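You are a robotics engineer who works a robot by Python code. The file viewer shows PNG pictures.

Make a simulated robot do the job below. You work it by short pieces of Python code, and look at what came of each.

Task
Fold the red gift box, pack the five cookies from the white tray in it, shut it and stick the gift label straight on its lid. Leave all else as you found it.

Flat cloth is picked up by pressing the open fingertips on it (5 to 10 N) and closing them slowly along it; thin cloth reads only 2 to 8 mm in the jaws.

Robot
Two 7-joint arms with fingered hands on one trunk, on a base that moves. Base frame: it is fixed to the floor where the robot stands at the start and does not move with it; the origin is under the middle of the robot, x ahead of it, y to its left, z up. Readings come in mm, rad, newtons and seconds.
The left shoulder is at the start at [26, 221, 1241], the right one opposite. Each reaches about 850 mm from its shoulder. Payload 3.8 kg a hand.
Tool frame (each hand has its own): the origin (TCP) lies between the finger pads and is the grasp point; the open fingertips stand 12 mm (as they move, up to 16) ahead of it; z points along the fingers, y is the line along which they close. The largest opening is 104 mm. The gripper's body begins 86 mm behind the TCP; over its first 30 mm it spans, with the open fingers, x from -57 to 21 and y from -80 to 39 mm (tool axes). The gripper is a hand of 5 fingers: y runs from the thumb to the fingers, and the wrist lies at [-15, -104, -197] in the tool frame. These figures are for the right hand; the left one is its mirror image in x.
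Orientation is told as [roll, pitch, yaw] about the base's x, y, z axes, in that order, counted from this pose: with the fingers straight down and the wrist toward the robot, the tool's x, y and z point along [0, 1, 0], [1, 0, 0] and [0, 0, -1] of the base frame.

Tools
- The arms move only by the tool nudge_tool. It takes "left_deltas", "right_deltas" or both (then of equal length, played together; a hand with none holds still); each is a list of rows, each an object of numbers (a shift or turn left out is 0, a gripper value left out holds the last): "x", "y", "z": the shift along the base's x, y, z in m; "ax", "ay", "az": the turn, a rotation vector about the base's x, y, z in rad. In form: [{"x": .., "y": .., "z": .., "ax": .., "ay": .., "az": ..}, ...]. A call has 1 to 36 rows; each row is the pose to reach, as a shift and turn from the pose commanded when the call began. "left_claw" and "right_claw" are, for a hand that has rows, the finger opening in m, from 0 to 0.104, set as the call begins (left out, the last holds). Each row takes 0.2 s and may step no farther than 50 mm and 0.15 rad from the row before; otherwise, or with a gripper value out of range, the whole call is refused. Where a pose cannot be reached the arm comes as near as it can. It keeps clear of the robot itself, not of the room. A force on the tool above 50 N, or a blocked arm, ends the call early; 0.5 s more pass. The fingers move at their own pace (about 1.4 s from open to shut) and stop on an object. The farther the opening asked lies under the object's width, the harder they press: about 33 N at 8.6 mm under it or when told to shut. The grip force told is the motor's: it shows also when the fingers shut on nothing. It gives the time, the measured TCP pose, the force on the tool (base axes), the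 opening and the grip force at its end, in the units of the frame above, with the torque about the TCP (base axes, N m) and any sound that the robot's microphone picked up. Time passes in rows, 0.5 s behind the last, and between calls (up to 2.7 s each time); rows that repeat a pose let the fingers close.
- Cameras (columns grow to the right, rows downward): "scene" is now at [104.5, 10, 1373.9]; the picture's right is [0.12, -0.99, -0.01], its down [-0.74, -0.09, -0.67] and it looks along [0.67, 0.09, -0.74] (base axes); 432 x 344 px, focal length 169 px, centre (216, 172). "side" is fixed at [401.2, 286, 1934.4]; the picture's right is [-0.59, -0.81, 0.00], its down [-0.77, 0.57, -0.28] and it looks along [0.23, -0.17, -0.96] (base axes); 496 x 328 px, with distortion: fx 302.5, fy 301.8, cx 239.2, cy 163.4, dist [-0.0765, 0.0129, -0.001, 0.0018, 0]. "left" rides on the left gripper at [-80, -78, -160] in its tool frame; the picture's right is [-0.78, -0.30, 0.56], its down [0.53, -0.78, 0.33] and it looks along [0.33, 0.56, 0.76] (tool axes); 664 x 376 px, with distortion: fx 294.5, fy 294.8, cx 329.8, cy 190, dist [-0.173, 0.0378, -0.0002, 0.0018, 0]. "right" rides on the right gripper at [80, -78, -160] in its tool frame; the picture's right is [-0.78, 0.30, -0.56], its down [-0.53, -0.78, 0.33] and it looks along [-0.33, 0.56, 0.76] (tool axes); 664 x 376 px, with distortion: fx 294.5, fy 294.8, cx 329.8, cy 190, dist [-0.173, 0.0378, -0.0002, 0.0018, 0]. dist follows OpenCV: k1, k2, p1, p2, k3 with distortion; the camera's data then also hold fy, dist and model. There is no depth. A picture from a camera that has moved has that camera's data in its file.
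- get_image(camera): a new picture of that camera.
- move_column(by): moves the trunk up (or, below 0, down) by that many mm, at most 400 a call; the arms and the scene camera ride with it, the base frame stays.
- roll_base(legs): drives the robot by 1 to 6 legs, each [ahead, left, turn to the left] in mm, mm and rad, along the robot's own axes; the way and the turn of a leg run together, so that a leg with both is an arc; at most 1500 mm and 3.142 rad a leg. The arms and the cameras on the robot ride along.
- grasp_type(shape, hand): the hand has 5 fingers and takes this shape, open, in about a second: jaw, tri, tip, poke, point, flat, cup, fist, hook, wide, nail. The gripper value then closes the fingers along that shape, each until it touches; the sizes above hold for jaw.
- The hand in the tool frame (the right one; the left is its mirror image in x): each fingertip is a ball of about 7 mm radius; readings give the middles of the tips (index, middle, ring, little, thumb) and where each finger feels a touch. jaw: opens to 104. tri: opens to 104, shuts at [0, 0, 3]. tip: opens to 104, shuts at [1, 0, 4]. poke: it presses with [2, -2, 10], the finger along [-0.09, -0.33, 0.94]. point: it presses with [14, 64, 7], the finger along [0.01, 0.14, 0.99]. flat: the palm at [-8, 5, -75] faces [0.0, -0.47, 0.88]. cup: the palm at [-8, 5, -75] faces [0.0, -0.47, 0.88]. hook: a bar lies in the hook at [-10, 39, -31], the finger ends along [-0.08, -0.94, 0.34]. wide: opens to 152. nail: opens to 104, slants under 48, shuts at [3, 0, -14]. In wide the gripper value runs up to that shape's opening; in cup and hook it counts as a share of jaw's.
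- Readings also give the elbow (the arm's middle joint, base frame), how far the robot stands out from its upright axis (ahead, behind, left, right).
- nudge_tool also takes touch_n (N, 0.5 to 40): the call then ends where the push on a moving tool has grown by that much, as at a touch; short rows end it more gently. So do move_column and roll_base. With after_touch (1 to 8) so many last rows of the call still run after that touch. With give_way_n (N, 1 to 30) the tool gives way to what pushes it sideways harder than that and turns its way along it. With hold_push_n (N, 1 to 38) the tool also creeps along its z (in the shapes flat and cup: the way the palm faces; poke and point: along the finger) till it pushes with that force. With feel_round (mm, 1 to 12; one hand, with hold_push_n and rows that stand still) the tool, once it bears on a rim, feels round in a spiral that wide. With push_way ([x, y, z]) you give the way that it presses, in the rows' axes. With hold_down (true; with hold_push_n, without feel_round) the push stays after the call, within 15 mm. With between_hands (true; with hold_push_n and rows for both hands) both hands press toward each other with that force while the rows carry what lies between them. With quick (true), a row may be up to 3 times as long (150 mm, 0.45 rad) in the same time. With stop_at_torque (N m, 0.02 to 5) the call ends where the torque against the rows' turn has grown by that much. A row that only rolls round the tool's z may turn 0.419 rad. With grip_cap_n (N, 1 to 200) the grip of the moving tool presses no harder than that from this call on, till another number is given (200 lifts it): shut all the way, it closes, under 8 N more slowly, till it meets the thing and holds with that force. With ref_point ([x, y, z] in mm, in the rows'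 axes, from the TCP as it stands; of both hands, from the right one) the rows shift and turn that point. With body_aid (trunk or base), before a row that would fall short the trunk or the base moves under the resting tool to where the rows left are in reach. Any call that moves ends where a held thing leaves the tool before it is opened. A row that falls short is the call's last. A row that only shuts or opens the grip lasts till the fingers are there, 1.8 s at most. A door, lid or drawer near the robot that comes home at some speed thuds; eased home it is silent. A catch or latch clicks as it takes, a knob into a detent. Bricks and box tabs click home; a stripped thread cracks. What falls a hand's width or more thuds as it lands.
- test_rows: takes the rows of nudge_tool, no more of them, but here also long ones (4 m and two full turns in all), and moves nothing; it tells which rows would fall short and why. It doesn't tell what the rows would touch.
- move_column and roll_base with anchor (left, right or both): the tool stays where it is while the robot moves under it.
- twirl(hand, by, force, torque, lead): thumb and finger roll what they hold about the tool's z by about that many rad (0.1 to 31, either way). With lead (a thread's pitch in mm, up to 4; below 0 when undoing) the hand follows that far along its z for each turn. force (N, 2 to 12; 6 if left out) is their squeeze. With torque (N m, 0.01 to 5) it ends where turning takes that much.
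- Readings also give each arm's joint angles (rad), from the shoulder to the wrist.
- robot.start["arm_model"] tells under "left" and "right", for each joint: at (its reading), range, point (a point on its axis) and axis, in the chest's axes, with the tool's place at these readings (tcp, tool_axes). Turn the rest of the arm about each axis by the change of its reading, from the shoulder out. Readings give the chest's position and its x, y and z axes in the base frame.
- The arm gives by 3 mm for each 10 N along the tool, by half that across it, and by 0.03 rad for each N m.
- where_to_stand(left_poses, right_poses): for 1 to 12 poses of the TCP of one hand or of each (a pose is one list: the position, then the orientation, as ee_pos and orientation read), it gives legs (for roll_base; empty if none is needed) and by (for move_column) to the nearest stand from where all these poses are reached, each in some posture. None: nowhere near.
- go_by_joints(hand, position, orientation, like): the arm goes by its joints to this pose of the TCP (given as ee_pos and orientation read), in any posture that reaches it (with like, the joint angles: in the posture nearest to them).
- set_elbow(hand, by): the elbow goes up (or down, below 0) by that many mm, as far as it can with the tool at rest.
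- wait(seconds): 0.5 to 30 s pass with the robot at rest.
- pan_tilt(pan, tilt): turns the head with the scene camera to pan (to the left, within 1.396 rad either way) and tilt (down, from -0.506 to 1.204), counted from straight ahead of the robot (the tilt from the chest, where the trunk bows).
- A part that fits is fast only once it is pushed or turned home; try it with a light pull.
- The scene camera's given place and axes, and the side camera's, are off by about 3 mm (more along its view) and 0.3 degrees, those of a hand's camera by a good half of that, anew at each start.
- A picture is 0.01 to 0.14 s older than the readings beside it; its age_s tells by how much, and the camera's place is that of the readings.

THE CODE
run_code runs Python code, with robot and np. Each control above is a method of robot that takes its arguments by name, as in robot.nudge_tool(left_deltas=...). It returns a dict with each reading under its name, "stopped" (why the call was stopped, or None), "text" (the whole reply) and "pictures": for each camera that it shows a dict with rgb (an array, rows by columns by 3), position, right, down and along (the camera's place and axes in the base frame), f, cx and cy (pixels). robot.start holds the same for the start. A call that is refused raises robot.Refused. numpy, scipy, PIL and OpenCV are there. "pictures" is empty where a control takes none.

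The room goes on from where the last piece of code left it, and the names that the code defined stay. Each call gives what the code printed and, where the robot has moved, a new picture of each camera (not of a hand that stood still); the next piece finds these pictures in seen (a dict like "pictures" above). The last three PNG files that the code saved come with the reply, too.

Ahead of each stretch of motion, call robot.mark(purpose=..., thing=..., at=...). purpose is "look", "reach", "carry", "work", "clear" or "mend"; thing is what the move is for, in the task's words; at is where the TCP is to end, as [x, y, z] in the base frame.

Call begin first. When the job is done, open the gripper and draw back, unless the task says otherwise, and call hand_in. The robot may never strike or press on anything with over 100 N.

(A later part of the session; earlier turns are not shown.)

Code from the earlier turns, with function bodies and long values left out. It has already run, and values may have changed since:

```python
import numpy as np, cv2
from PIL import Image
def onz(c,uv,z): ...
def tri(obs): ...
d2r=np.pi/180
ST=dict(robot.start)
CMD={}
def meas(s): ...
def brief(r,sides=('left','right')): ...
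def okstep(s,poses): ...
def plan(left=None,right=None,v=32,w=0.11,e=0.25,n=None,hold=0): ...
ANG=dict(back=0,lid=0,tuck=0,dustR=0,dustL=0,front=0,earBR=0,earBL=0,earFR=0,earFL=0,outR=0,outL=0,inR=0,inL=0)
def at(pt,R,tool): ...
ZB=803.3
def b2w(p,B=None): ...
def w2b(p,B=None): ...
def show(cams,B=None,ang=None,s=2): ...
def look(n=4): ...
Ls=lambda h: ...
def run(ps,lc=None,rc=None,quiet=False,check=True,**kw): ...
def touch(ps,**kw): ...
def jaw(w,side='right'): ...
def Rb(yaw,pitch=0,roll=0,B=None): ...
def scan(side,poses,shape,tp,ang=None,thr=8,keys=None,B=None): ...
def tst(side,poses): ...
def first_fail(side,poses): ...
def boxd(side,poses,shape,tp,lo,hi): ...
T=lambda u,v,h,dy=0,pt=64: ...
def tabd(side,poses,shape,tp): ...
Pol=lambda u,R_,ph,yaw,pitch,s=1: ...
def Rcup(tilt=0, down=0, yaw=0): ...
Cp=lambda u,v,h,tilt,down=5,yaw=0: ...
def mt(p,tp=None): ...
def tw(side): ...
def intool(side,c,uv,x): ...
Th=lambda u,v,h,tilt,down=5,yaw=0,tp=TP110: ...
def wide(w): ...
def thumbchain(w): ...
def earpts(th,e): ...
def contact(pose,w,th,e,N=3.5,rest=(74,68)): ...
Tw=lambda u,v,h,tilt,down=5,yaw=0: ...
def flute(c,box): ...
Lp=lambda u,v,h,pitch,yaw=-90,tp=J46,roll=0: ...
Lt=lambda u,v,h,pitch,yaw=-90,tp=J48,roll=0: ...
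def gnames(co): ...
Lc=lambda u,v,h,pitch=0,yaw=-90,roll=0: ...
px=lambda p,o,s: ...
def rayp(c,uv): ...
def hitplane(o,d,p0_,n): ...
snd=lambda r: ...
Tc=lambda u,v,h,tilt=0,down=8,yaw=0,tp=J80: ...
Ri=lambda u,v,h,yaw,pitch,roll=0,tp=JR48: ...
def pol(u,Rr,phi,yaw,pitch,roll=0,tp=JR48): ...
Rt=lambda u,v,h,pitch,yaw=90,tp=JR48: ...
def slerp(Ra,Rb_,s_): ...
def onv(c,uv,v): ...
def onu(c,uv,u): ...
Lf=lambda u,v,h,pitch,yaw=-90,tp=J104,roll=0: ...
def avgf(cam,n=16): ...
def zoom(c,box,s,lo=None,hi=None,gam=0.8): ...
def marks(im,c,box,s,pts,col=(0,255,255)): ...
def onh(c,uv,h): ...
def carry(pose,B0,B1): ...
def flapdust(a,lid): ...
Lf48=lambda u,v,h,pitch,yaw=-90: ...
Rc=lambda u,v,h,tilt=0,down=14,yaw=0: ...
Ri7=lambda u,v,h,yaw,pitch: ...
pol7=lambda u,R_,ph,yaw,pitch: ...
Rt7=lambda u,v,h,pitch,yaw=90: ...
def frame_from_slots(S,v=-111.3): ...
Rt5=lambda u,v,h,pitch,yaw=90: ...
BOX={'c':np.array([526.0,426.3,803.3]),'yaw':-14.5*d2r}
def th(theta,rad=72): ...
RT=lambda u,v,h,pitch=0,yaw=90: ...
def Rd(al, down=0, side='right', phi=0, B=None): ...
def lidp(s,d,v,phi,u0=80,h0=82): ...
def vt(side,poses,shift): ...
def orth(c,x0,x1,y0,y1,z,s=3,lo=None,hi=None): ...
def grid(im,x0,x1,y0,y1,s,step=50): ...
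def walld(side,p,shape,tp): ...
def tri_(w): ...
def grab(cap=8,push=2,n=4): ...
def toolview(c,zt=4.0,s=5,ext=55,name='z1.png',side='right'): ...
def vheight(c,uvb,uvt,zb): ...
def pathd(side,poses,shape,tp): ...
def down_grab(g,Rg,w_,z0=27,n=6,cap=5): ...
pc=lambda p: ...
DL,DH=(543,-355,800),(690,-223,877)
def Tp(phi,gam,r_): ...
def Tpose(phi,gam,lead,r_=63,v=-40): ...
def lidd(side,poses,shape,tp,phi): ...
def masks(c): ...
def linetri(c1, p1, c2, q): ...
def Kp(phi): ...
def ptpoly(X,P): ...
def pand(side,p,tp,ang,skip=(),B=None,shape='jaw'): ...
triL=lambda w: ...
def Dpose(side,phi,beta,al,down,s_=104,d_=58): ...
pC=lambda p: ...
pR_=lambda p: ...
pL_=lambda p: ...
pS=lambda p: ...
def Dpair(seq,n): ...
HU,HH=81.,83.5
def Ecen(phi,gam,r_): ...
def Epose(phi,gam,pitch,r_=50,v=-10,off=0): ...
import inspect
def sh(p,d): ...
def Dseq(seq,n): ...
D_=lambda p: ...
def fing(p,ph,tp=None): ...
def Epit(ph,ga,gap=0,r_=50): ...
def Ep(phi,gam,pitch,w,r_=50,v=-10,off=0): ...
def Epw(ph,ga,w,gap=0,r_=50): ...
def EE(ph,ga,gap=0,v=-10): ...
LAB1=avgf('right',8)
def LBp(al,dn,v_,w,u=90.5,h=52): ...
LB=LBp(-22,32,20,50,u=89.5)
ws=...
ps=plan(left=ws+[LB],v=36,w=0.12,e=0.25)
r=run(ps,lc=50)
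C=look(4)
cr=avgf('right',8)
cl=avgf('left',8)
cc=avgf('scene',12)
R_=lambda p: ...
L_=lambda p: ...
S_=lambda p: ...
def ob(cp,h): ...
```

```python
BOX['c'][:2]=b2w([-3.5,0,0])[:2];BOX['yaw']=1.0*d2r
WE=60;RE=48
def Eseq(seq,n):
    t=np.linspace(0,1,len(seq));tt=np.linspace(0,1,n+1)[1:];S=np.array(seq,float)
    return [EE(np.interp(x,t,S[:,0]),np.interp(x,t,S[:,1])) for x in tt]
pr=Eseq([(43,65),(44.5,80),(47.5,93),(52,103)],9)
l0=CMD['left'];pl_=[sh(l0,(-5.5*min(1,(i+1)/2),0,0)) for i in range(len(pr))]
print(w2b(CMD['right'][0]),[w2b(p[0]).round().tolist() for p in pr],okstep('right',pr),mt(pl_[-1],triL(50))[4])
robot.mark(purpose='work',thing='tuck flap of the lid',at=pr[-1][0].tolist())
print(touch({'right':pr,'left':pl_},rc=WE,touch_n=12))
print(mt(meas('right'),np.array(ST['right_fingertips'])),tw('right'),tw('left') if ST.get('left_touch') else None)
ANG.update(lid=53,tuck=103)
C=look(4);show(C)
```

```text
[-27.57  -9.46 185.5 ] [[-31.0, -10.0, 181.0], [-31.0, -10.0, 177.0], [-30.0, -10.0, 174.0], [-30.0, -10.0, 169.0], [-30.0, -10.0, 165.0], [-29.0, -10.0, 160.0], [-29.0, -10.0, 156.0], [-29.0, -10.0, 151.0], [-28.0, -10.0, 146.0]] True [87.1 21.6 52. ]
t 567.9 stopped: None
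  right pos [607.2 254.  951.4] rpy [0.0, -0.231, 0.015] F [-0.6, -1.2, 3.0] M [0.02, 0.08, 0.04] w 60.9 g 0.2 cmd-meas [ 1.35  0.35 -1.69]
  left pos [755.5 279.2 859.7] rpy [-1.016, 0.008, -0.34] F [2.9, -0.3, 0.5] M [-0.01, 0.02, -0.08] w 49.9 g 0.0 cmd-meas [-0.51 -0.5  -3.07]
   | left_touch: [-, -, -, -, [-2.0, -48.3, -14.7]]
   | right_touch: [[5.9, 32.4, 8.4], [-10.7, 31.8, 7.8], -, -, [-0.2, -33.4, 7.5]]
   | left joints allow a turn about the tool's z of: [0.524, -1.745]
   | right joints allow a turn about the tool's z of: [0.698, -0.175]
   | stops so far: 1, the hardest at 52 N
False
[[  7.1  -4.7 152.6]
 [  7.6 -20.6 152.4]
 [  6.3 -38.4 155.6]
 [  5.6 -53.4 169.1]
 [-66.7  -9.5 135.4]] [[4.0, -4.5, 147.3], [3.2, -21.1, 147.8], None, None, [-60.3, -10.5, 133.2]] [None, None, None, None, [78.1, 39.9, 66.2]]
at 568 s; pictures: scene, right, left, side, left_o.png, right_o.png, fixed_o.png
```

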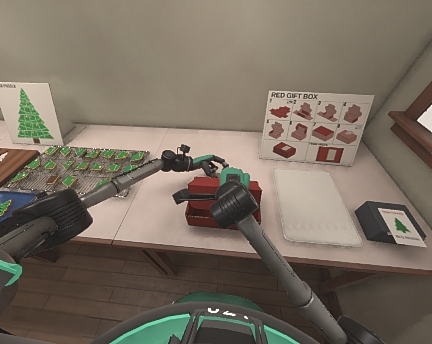

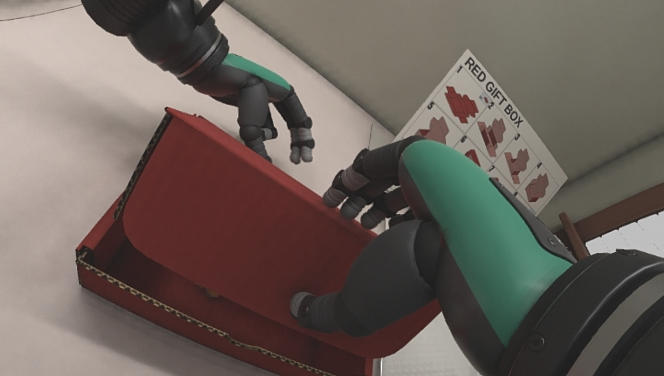

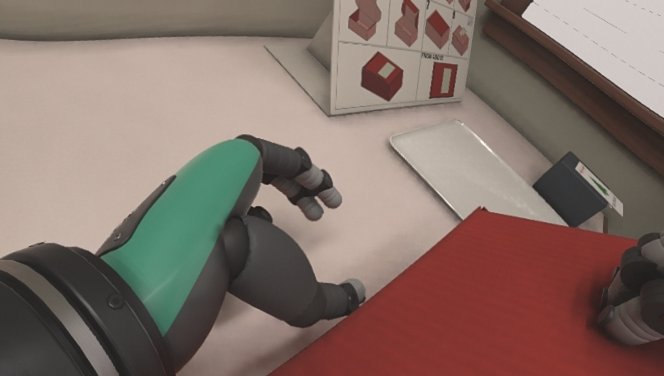

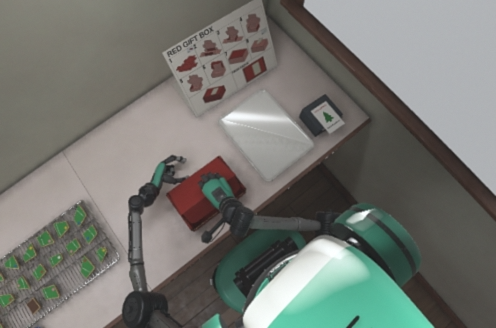

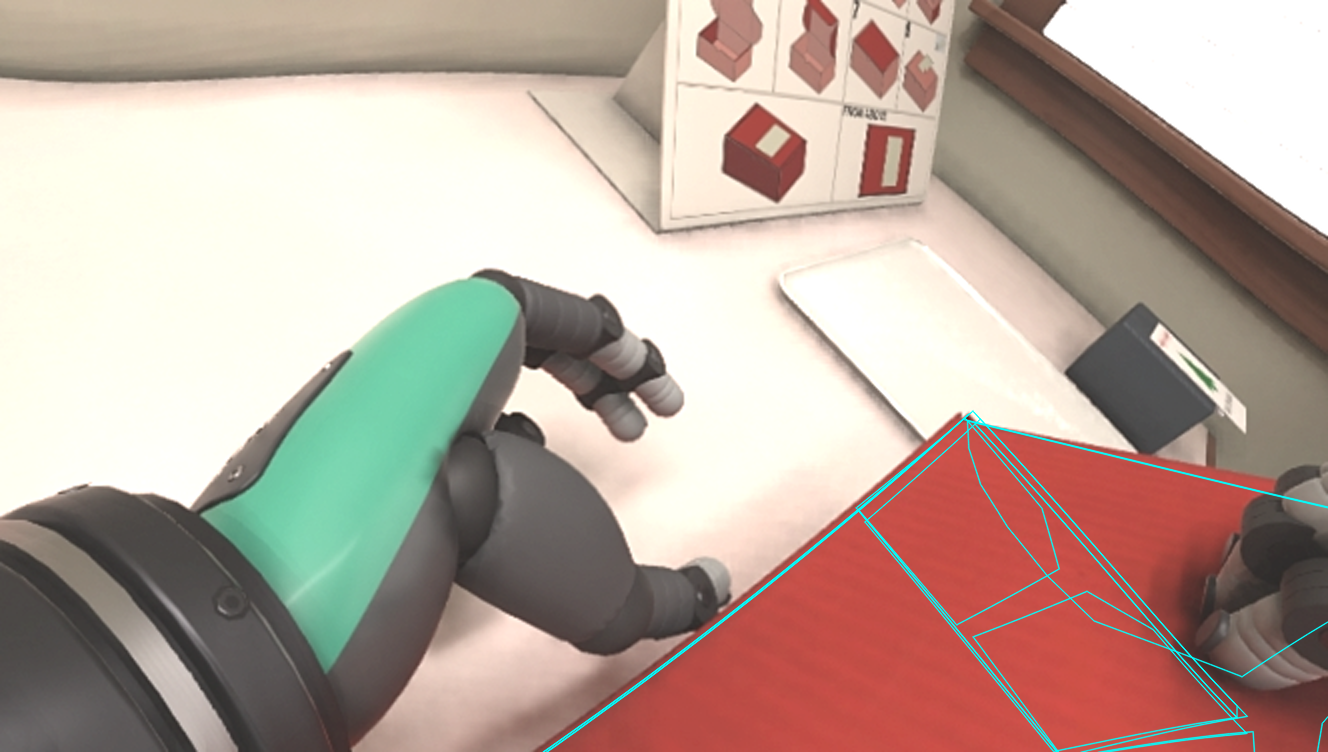

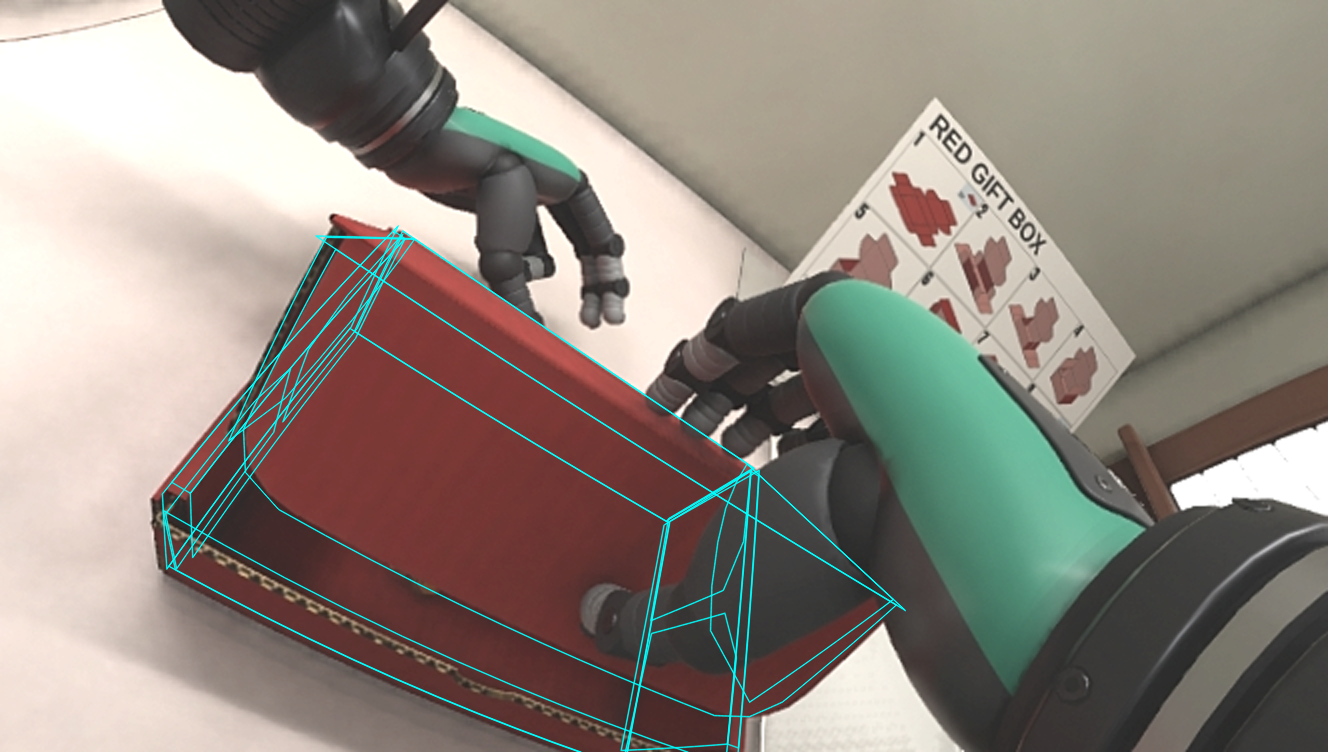

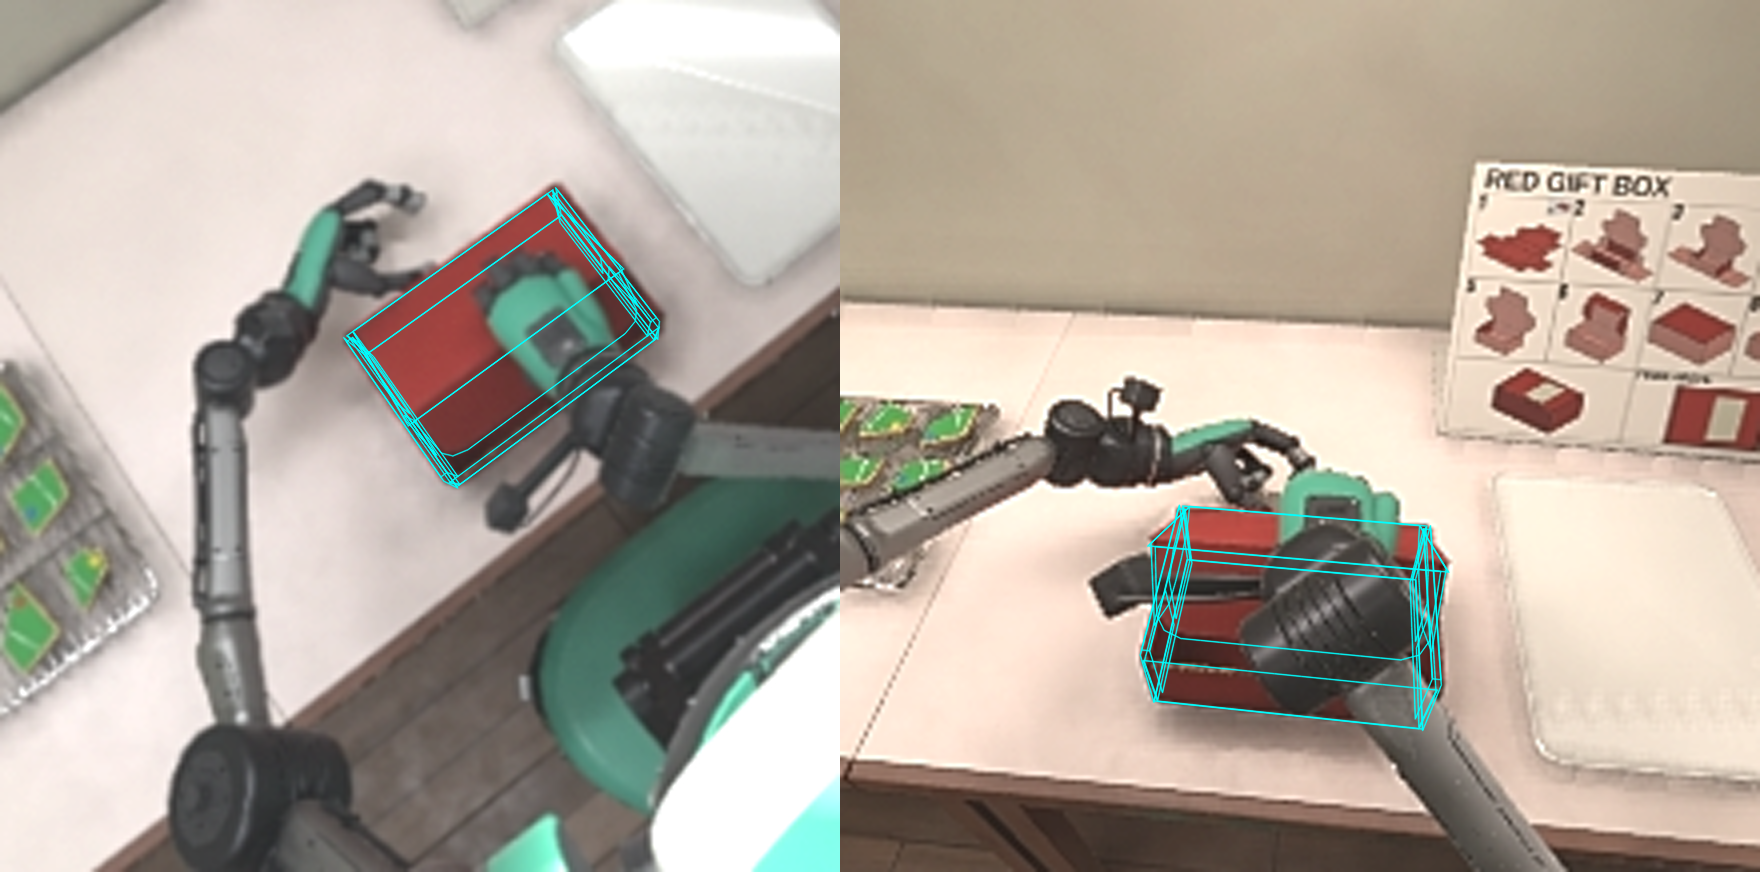

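```python
pr=Eseq([(52,103),(57,105),(62,105),(67,104)],8)
print([pand('right',p,jaw(WE),{'lid':68,'tuck':104},('lid','tuck')) for p in pr[-2:]])
robot.mark(purpose='work',thing='lid of the red gift box',at=pr[-1][0].tolist())
print(touch({'right':pr},touch_n=10))
print(mt(meas('right'),np.array(ST['right_fingertips'])),tw('right'),ST['left_ft_force'])
ANG.update(lid=66,tuck=103)
C=look(4);show({k:C[k] for k in('right','side','scene')})
```

```text
[{'front': (11, 69)}, {'front': (7, 69)}]
t 570.0 stopped: None
  right pos [595.2 254.2 922.3] rpy [-0.003, -0.49, 0.025] F [-1.3, 0.0, 2.4] M [0.03, 0.05, 0.05] w 60.0 g 0.1 cmd-meas [ 1.6  -0.06 -3.28]
   | left_touch: [-, -, -, -, [-1.9, -48.2, -14.9]]
   | right_touch: [[5.7, 31.5, 6.7], [-11.3, 32.2, 8.0], -, -, [1.0, -33.3, 6.5]]
   | right joints allow a turn about the tool's z of: [0.524, -0.524]
   | stops so far: 1, the hardest at 52 N
False
[[ -7.3  -4.  132.7]
 [ -6.4 -20.8 133.2]
 [ -8.6 -37.7 135.5]
 [-12.6 -52.7 148.5]
 [-73.3  -9.1  99.1]] [[-10.6, -4.0, 127.9], [-9.2, -21.0, 127.1], None, None, [-67.8, -9.1, 97.6]] [2.1, 0.5, -1.2]
at 570 s; pictures: scene, right, side, right_o.png, fixed_o.png
```

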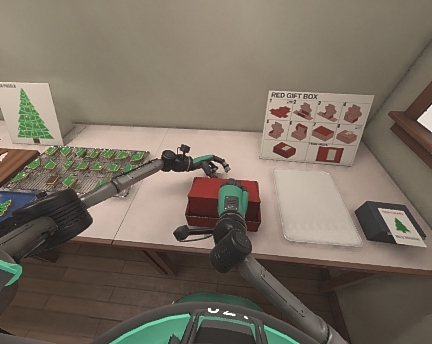

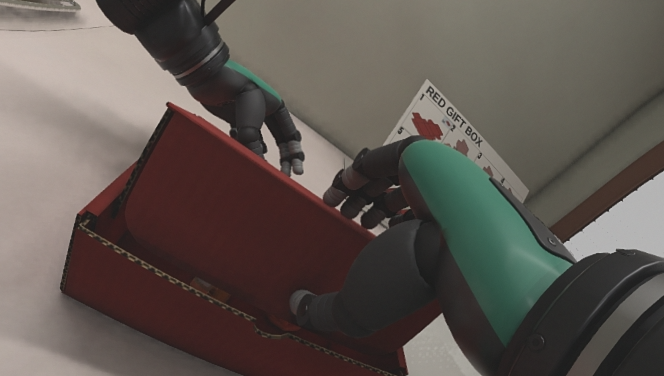

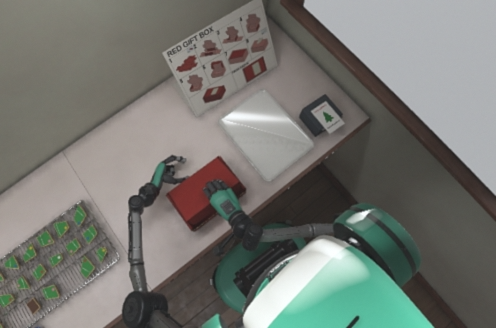

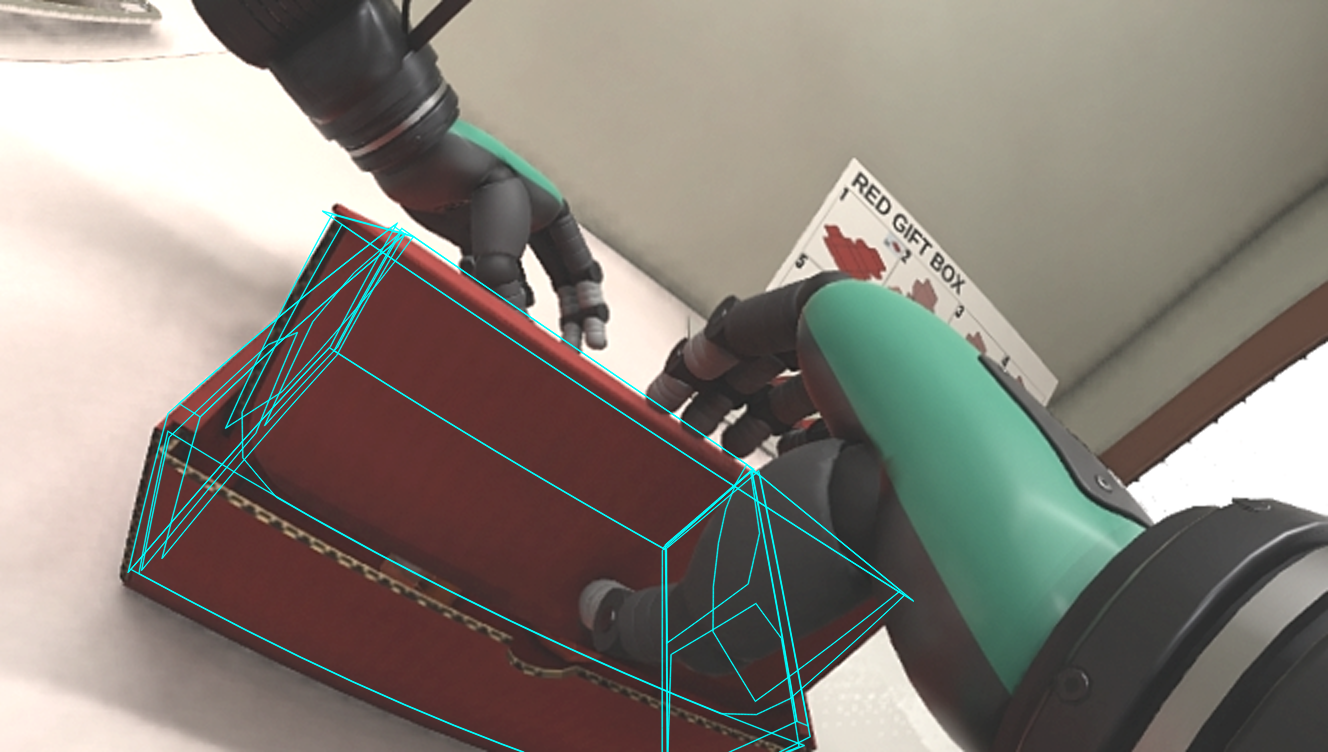

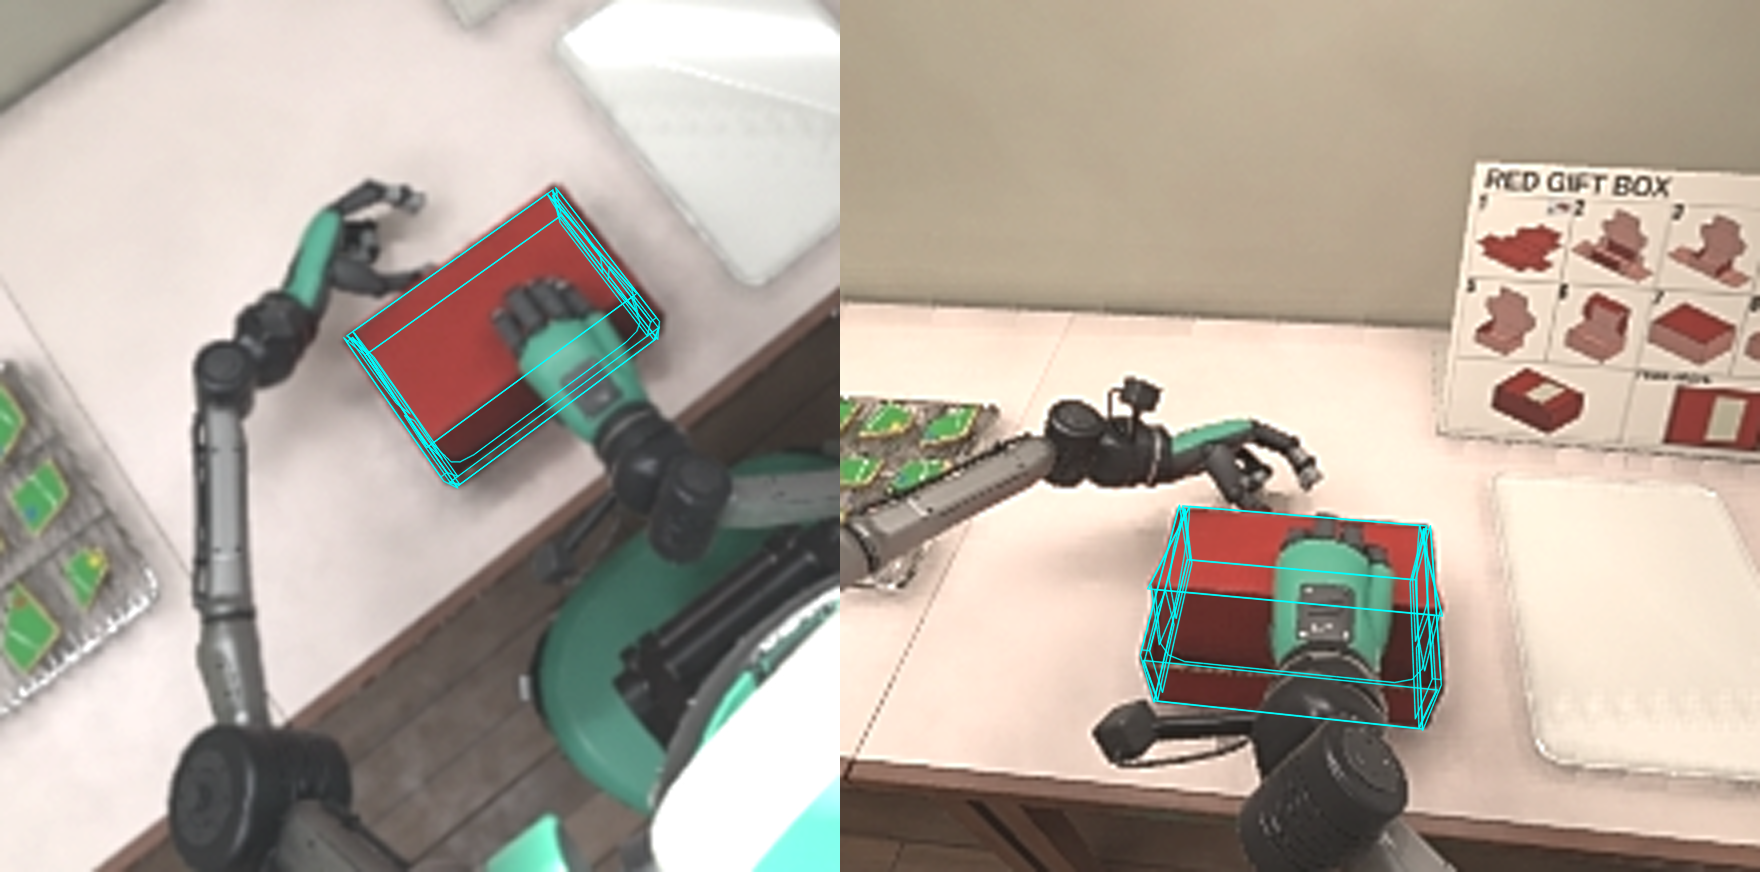

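```python
def Fp(ph,s_,pitch,v=-4,w=None):
    tp=jaw(w or WE);f=ph*d2r
    c=np.array([HU-s_*np.sin(f)+8.7*np.cos(f),v,HH+s_*np.cos(f)+8.7*np.sin(f)])
    return at(b2w(c),Rb(0,pitch),tp[0])
print(fing(CMD['right'],67,jaw(WE)))
FS=[(69.5,100,23),(73,101,17),(77,102,11),(81,103,5),(85,104,0),(88,105,-3),(90,105,-4.5),(92,105,-5),(94,105,-5),(96,105,-5)]
pr=[Fp(*f) for f in FS]
for f,p in zip(FS,pr): print(f,mt(p,jaw(WE))[[0,4]].round().tolist(),pand('right',p,jaw(WE),{'lid':f[0]+1,'tuck':max(85,163-f[0])},('lid',)))
print(okstep('right',pr),tst('right',pr))
robot.mark(purpose='work',thing='lid of the red gift box',at=pr[-3][0].tolist())
print(touch({'right':pr},touch_n=8))
print(mt(meas('right'),np.array(ST['right_fingertips'])),tw('right'),ST['left_ft_force'])
ANG.update(lid=90,tuck=88)
C=look(4);show(C)
```

```text
(array([ 97.92,  97.54, 100.03]), array([ 9.06,  8.68, 11.97]))
(69.5, 100, 23) [[-10.0, -4.0, 127.0], [-79.0, -10.0, 98.0]] {'tuck': (-4, 69), 'front': (6, 69)}
(73, 101, 17) [[-13.0, -4.0, 121.0], [-85.0, -10.0, 100.0]] {'tuck': (2, 69), 'front': (8, 69)}
(77, 102, 11) [[-16.0, -4.0, 115.0], [-90.0, -10.0, 102.0]] {'tuck': (8, 69), 'front': (10, 69)}
(81, 103, 5) [[-19.0, -4.0, 108.0], [-94.0, -10.0, 103.0]] {'tuck': (13, 69), 'front': (13, 69)}
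(85, 104, 0) [[-22.0, -4.0, 101.0], [-97.0, -10.0, 102.0]] {'tuck': (17, 69), 'front': (14, 69)}
(88, 105, -3) [[-24.0, -4.0, 96.0], [-98.0, -10.0, 101.0]] {'tuck': (20, 69), 'front': (14, 69)}
(90, 105, -4.5) [[-24.0, -4.0, 92.0], [-99.0, -10.0, 99.0]] {'tuck': (22, 69), 'front': (13, 69)}
(92, 105, -5) [[-24.0, -4.0, 88.0], [-99.0, -10.0, 96.0]] {'tuck': (23, 69), 'front': (11, 69)}
(94, 105, -5) [[-24.0, -4.0, 85.0], [-99.0, -10.0, 92.0]] {'tuck': (24, 69), 'front': (9, 69)}
(96, 105, -5) [[-24.0, -4.0, 81.0], [-99.0, -10.0, 89.0]] {'front': (8, 69)}
True ok
t 572.7 stopped: stopped in row 10 (right hand): the force on the tool changed by as much as was asked; the commanded pose now lies on the row's line, as far along as the tool got
  right pos [576.4 253.  897.3] rpy [-0.004, 0.074, 0.022] F [0.1, 0.4, 3.7] M [0.02, -0.14, -0.02] w 59.7 g 0.1 cmd-meas [0. 0. 0.]
   | right_touch: [[9.9, 39.3, 11.9], -, -, -, -]
   | right joints allow a turn about the tool's z of: [0.698, -0.175]
   | stops so far: 1, the hardest at 52 N
   | stopped in row 10 (right hand): the force on the tool changed by as much as was asked; the commanded pose now lies on the row's line, as far along as the tool got
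True
[[-24.5  -4.9  87.1]
 [-23.  -21.7  87.3]
 [-23.7 -38.6  90.5]
 [-20.2 -53.2 104.4]
 [-97.8 -10.9  93.8]] [[-22.0, -0.8, 79.2], None, None, None, None] [-0.3, -1.2, -0.7]
at 573 s; pictures: scene, right, side, left_o.png, right_o.png, fixed_o.png
```

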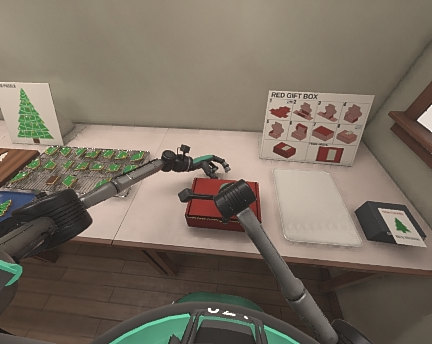

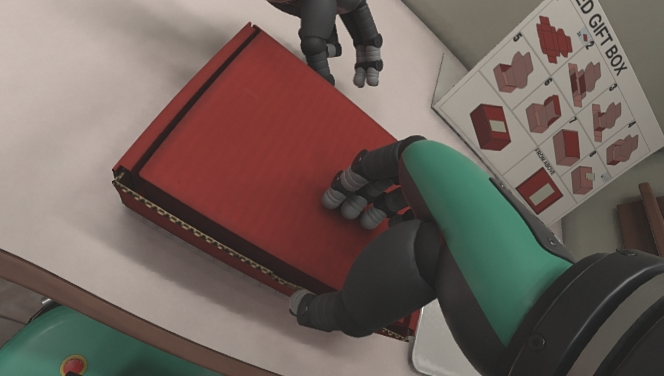

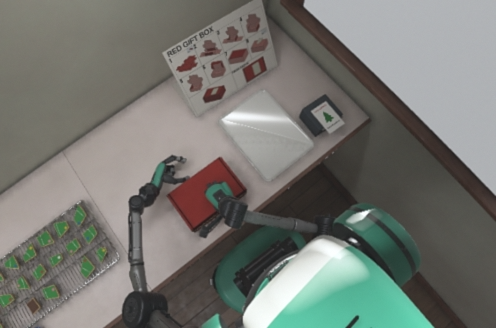

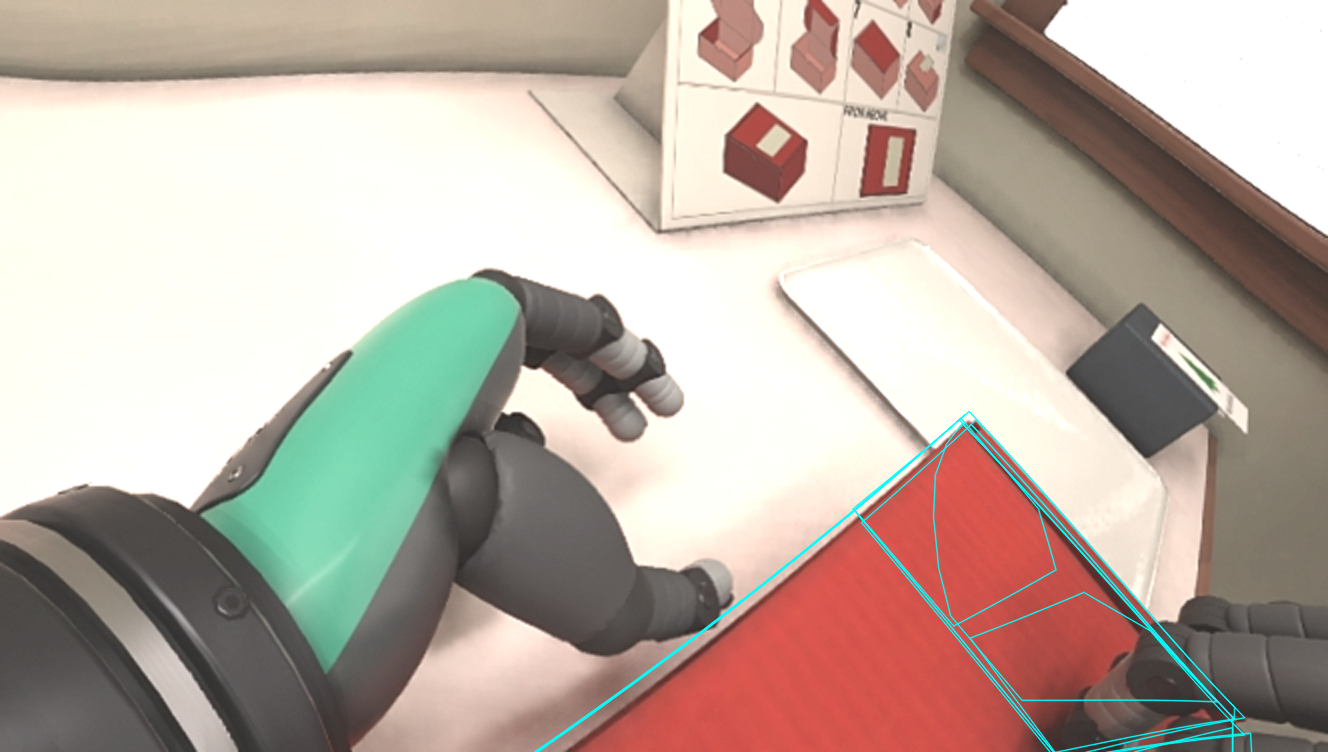

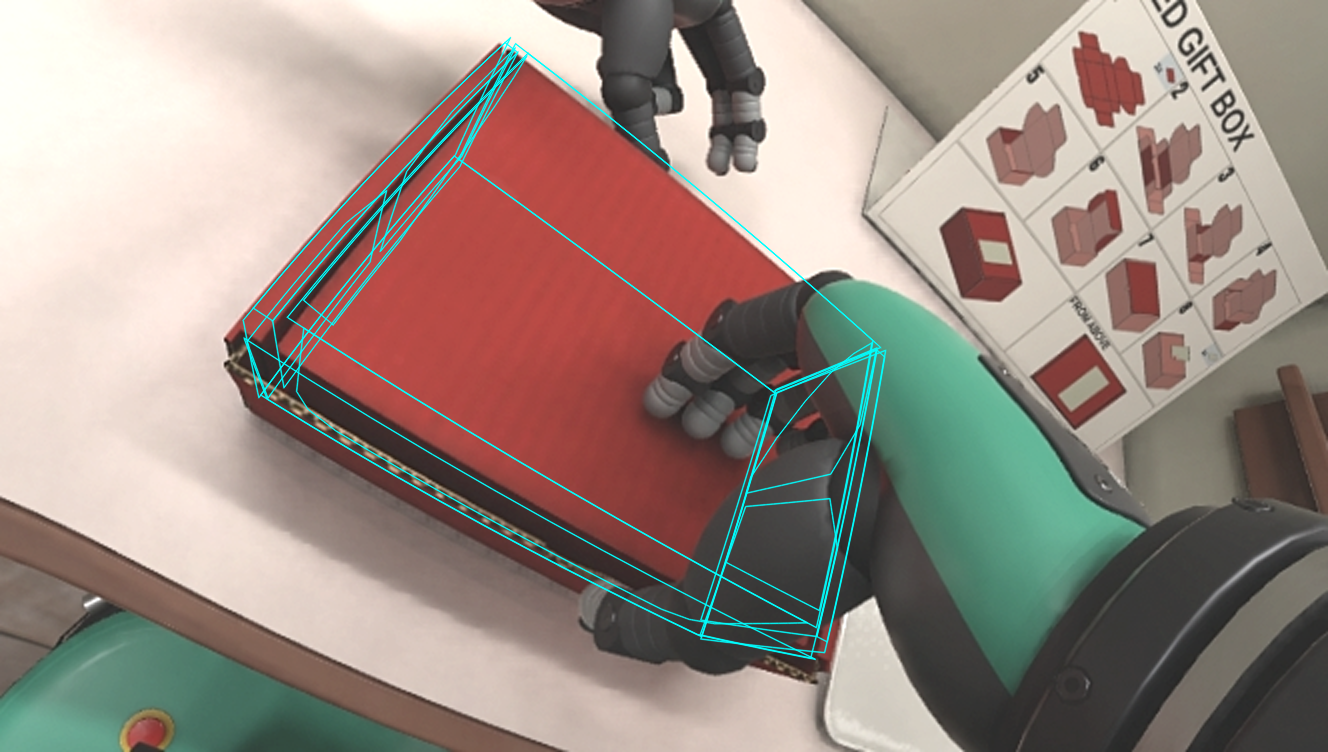

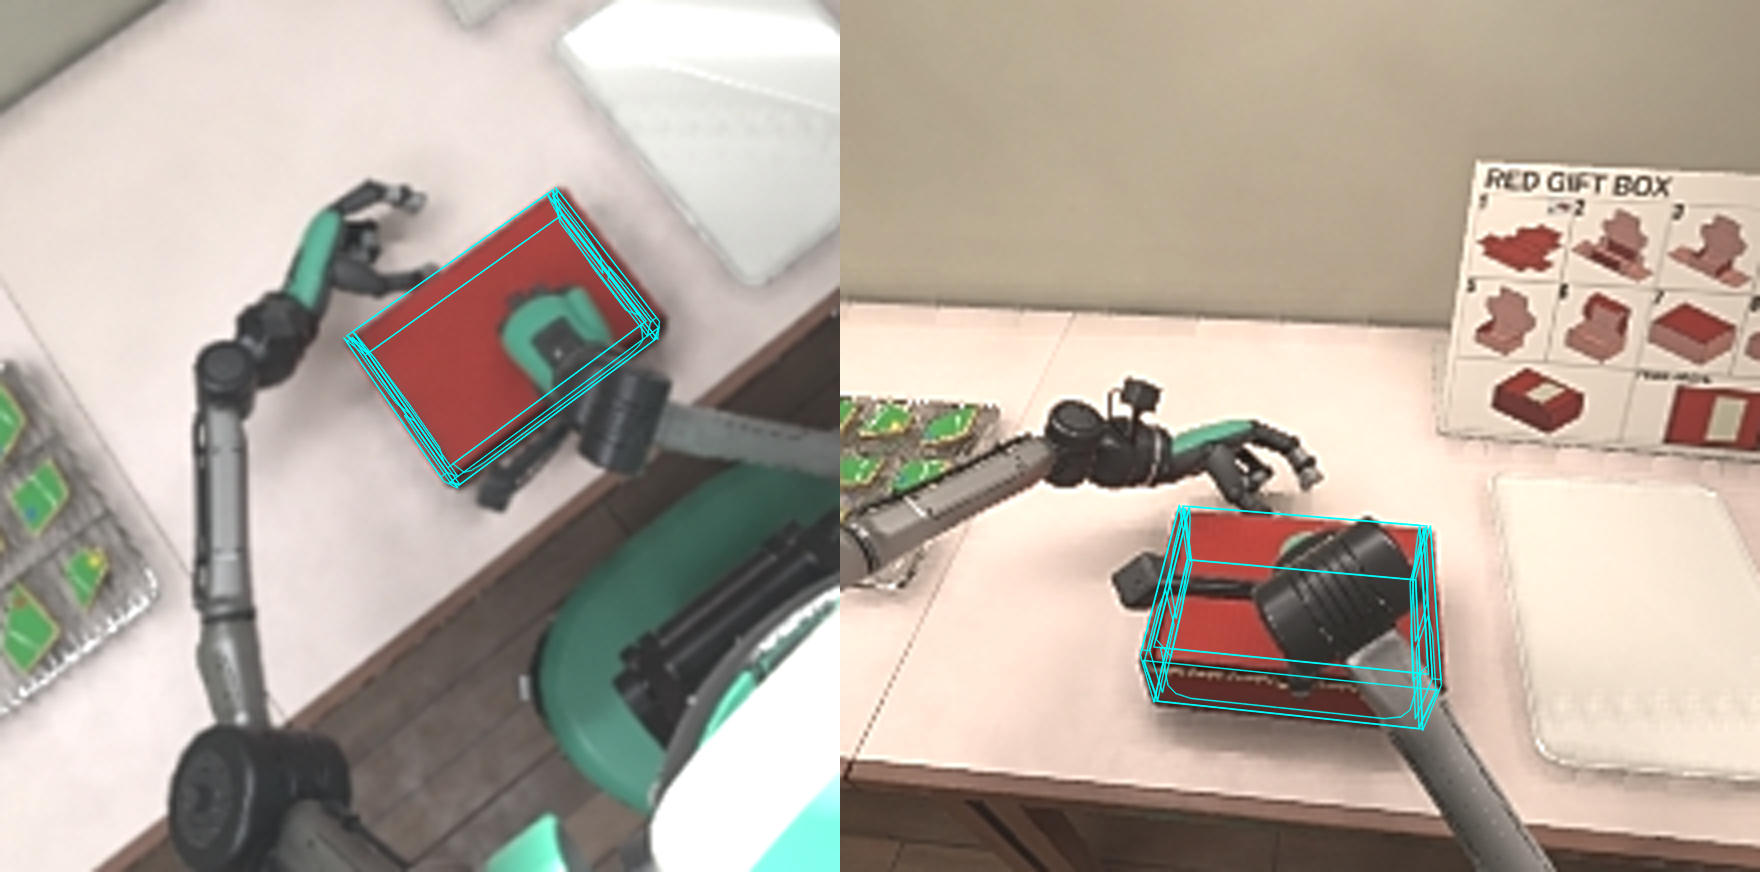

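```python
cl=avgf('left',10);cc=avgf('scene',16);cs5=avgf('side',16);cr=avgf('right',8)
Image.fromarray(zoom(LAB1,(450,0,610,100),9,lo=10,hi=200)).save('z1.png')
Image.fromarray(np.concatenate([zoom(cc,(350,190,432,255),11,lo=20,hi=220),zoom(cs5,(290,85,355,150),11,lo=20,hi=220)],1)).save('z2.png')
Image.fromarray(np.concatenate([zoom(cl,(520,140,640,240),8,lo=10,hi=200),zoom(cr,(500,130,620,230),8,lo=10,hi=200)],1)).save('z3.png')
print(DL,DH)
```

```text
(543, -355, 800) (690, -223, 877)
at 573 s; pictures: z1.png, z2.png, z3.png
```

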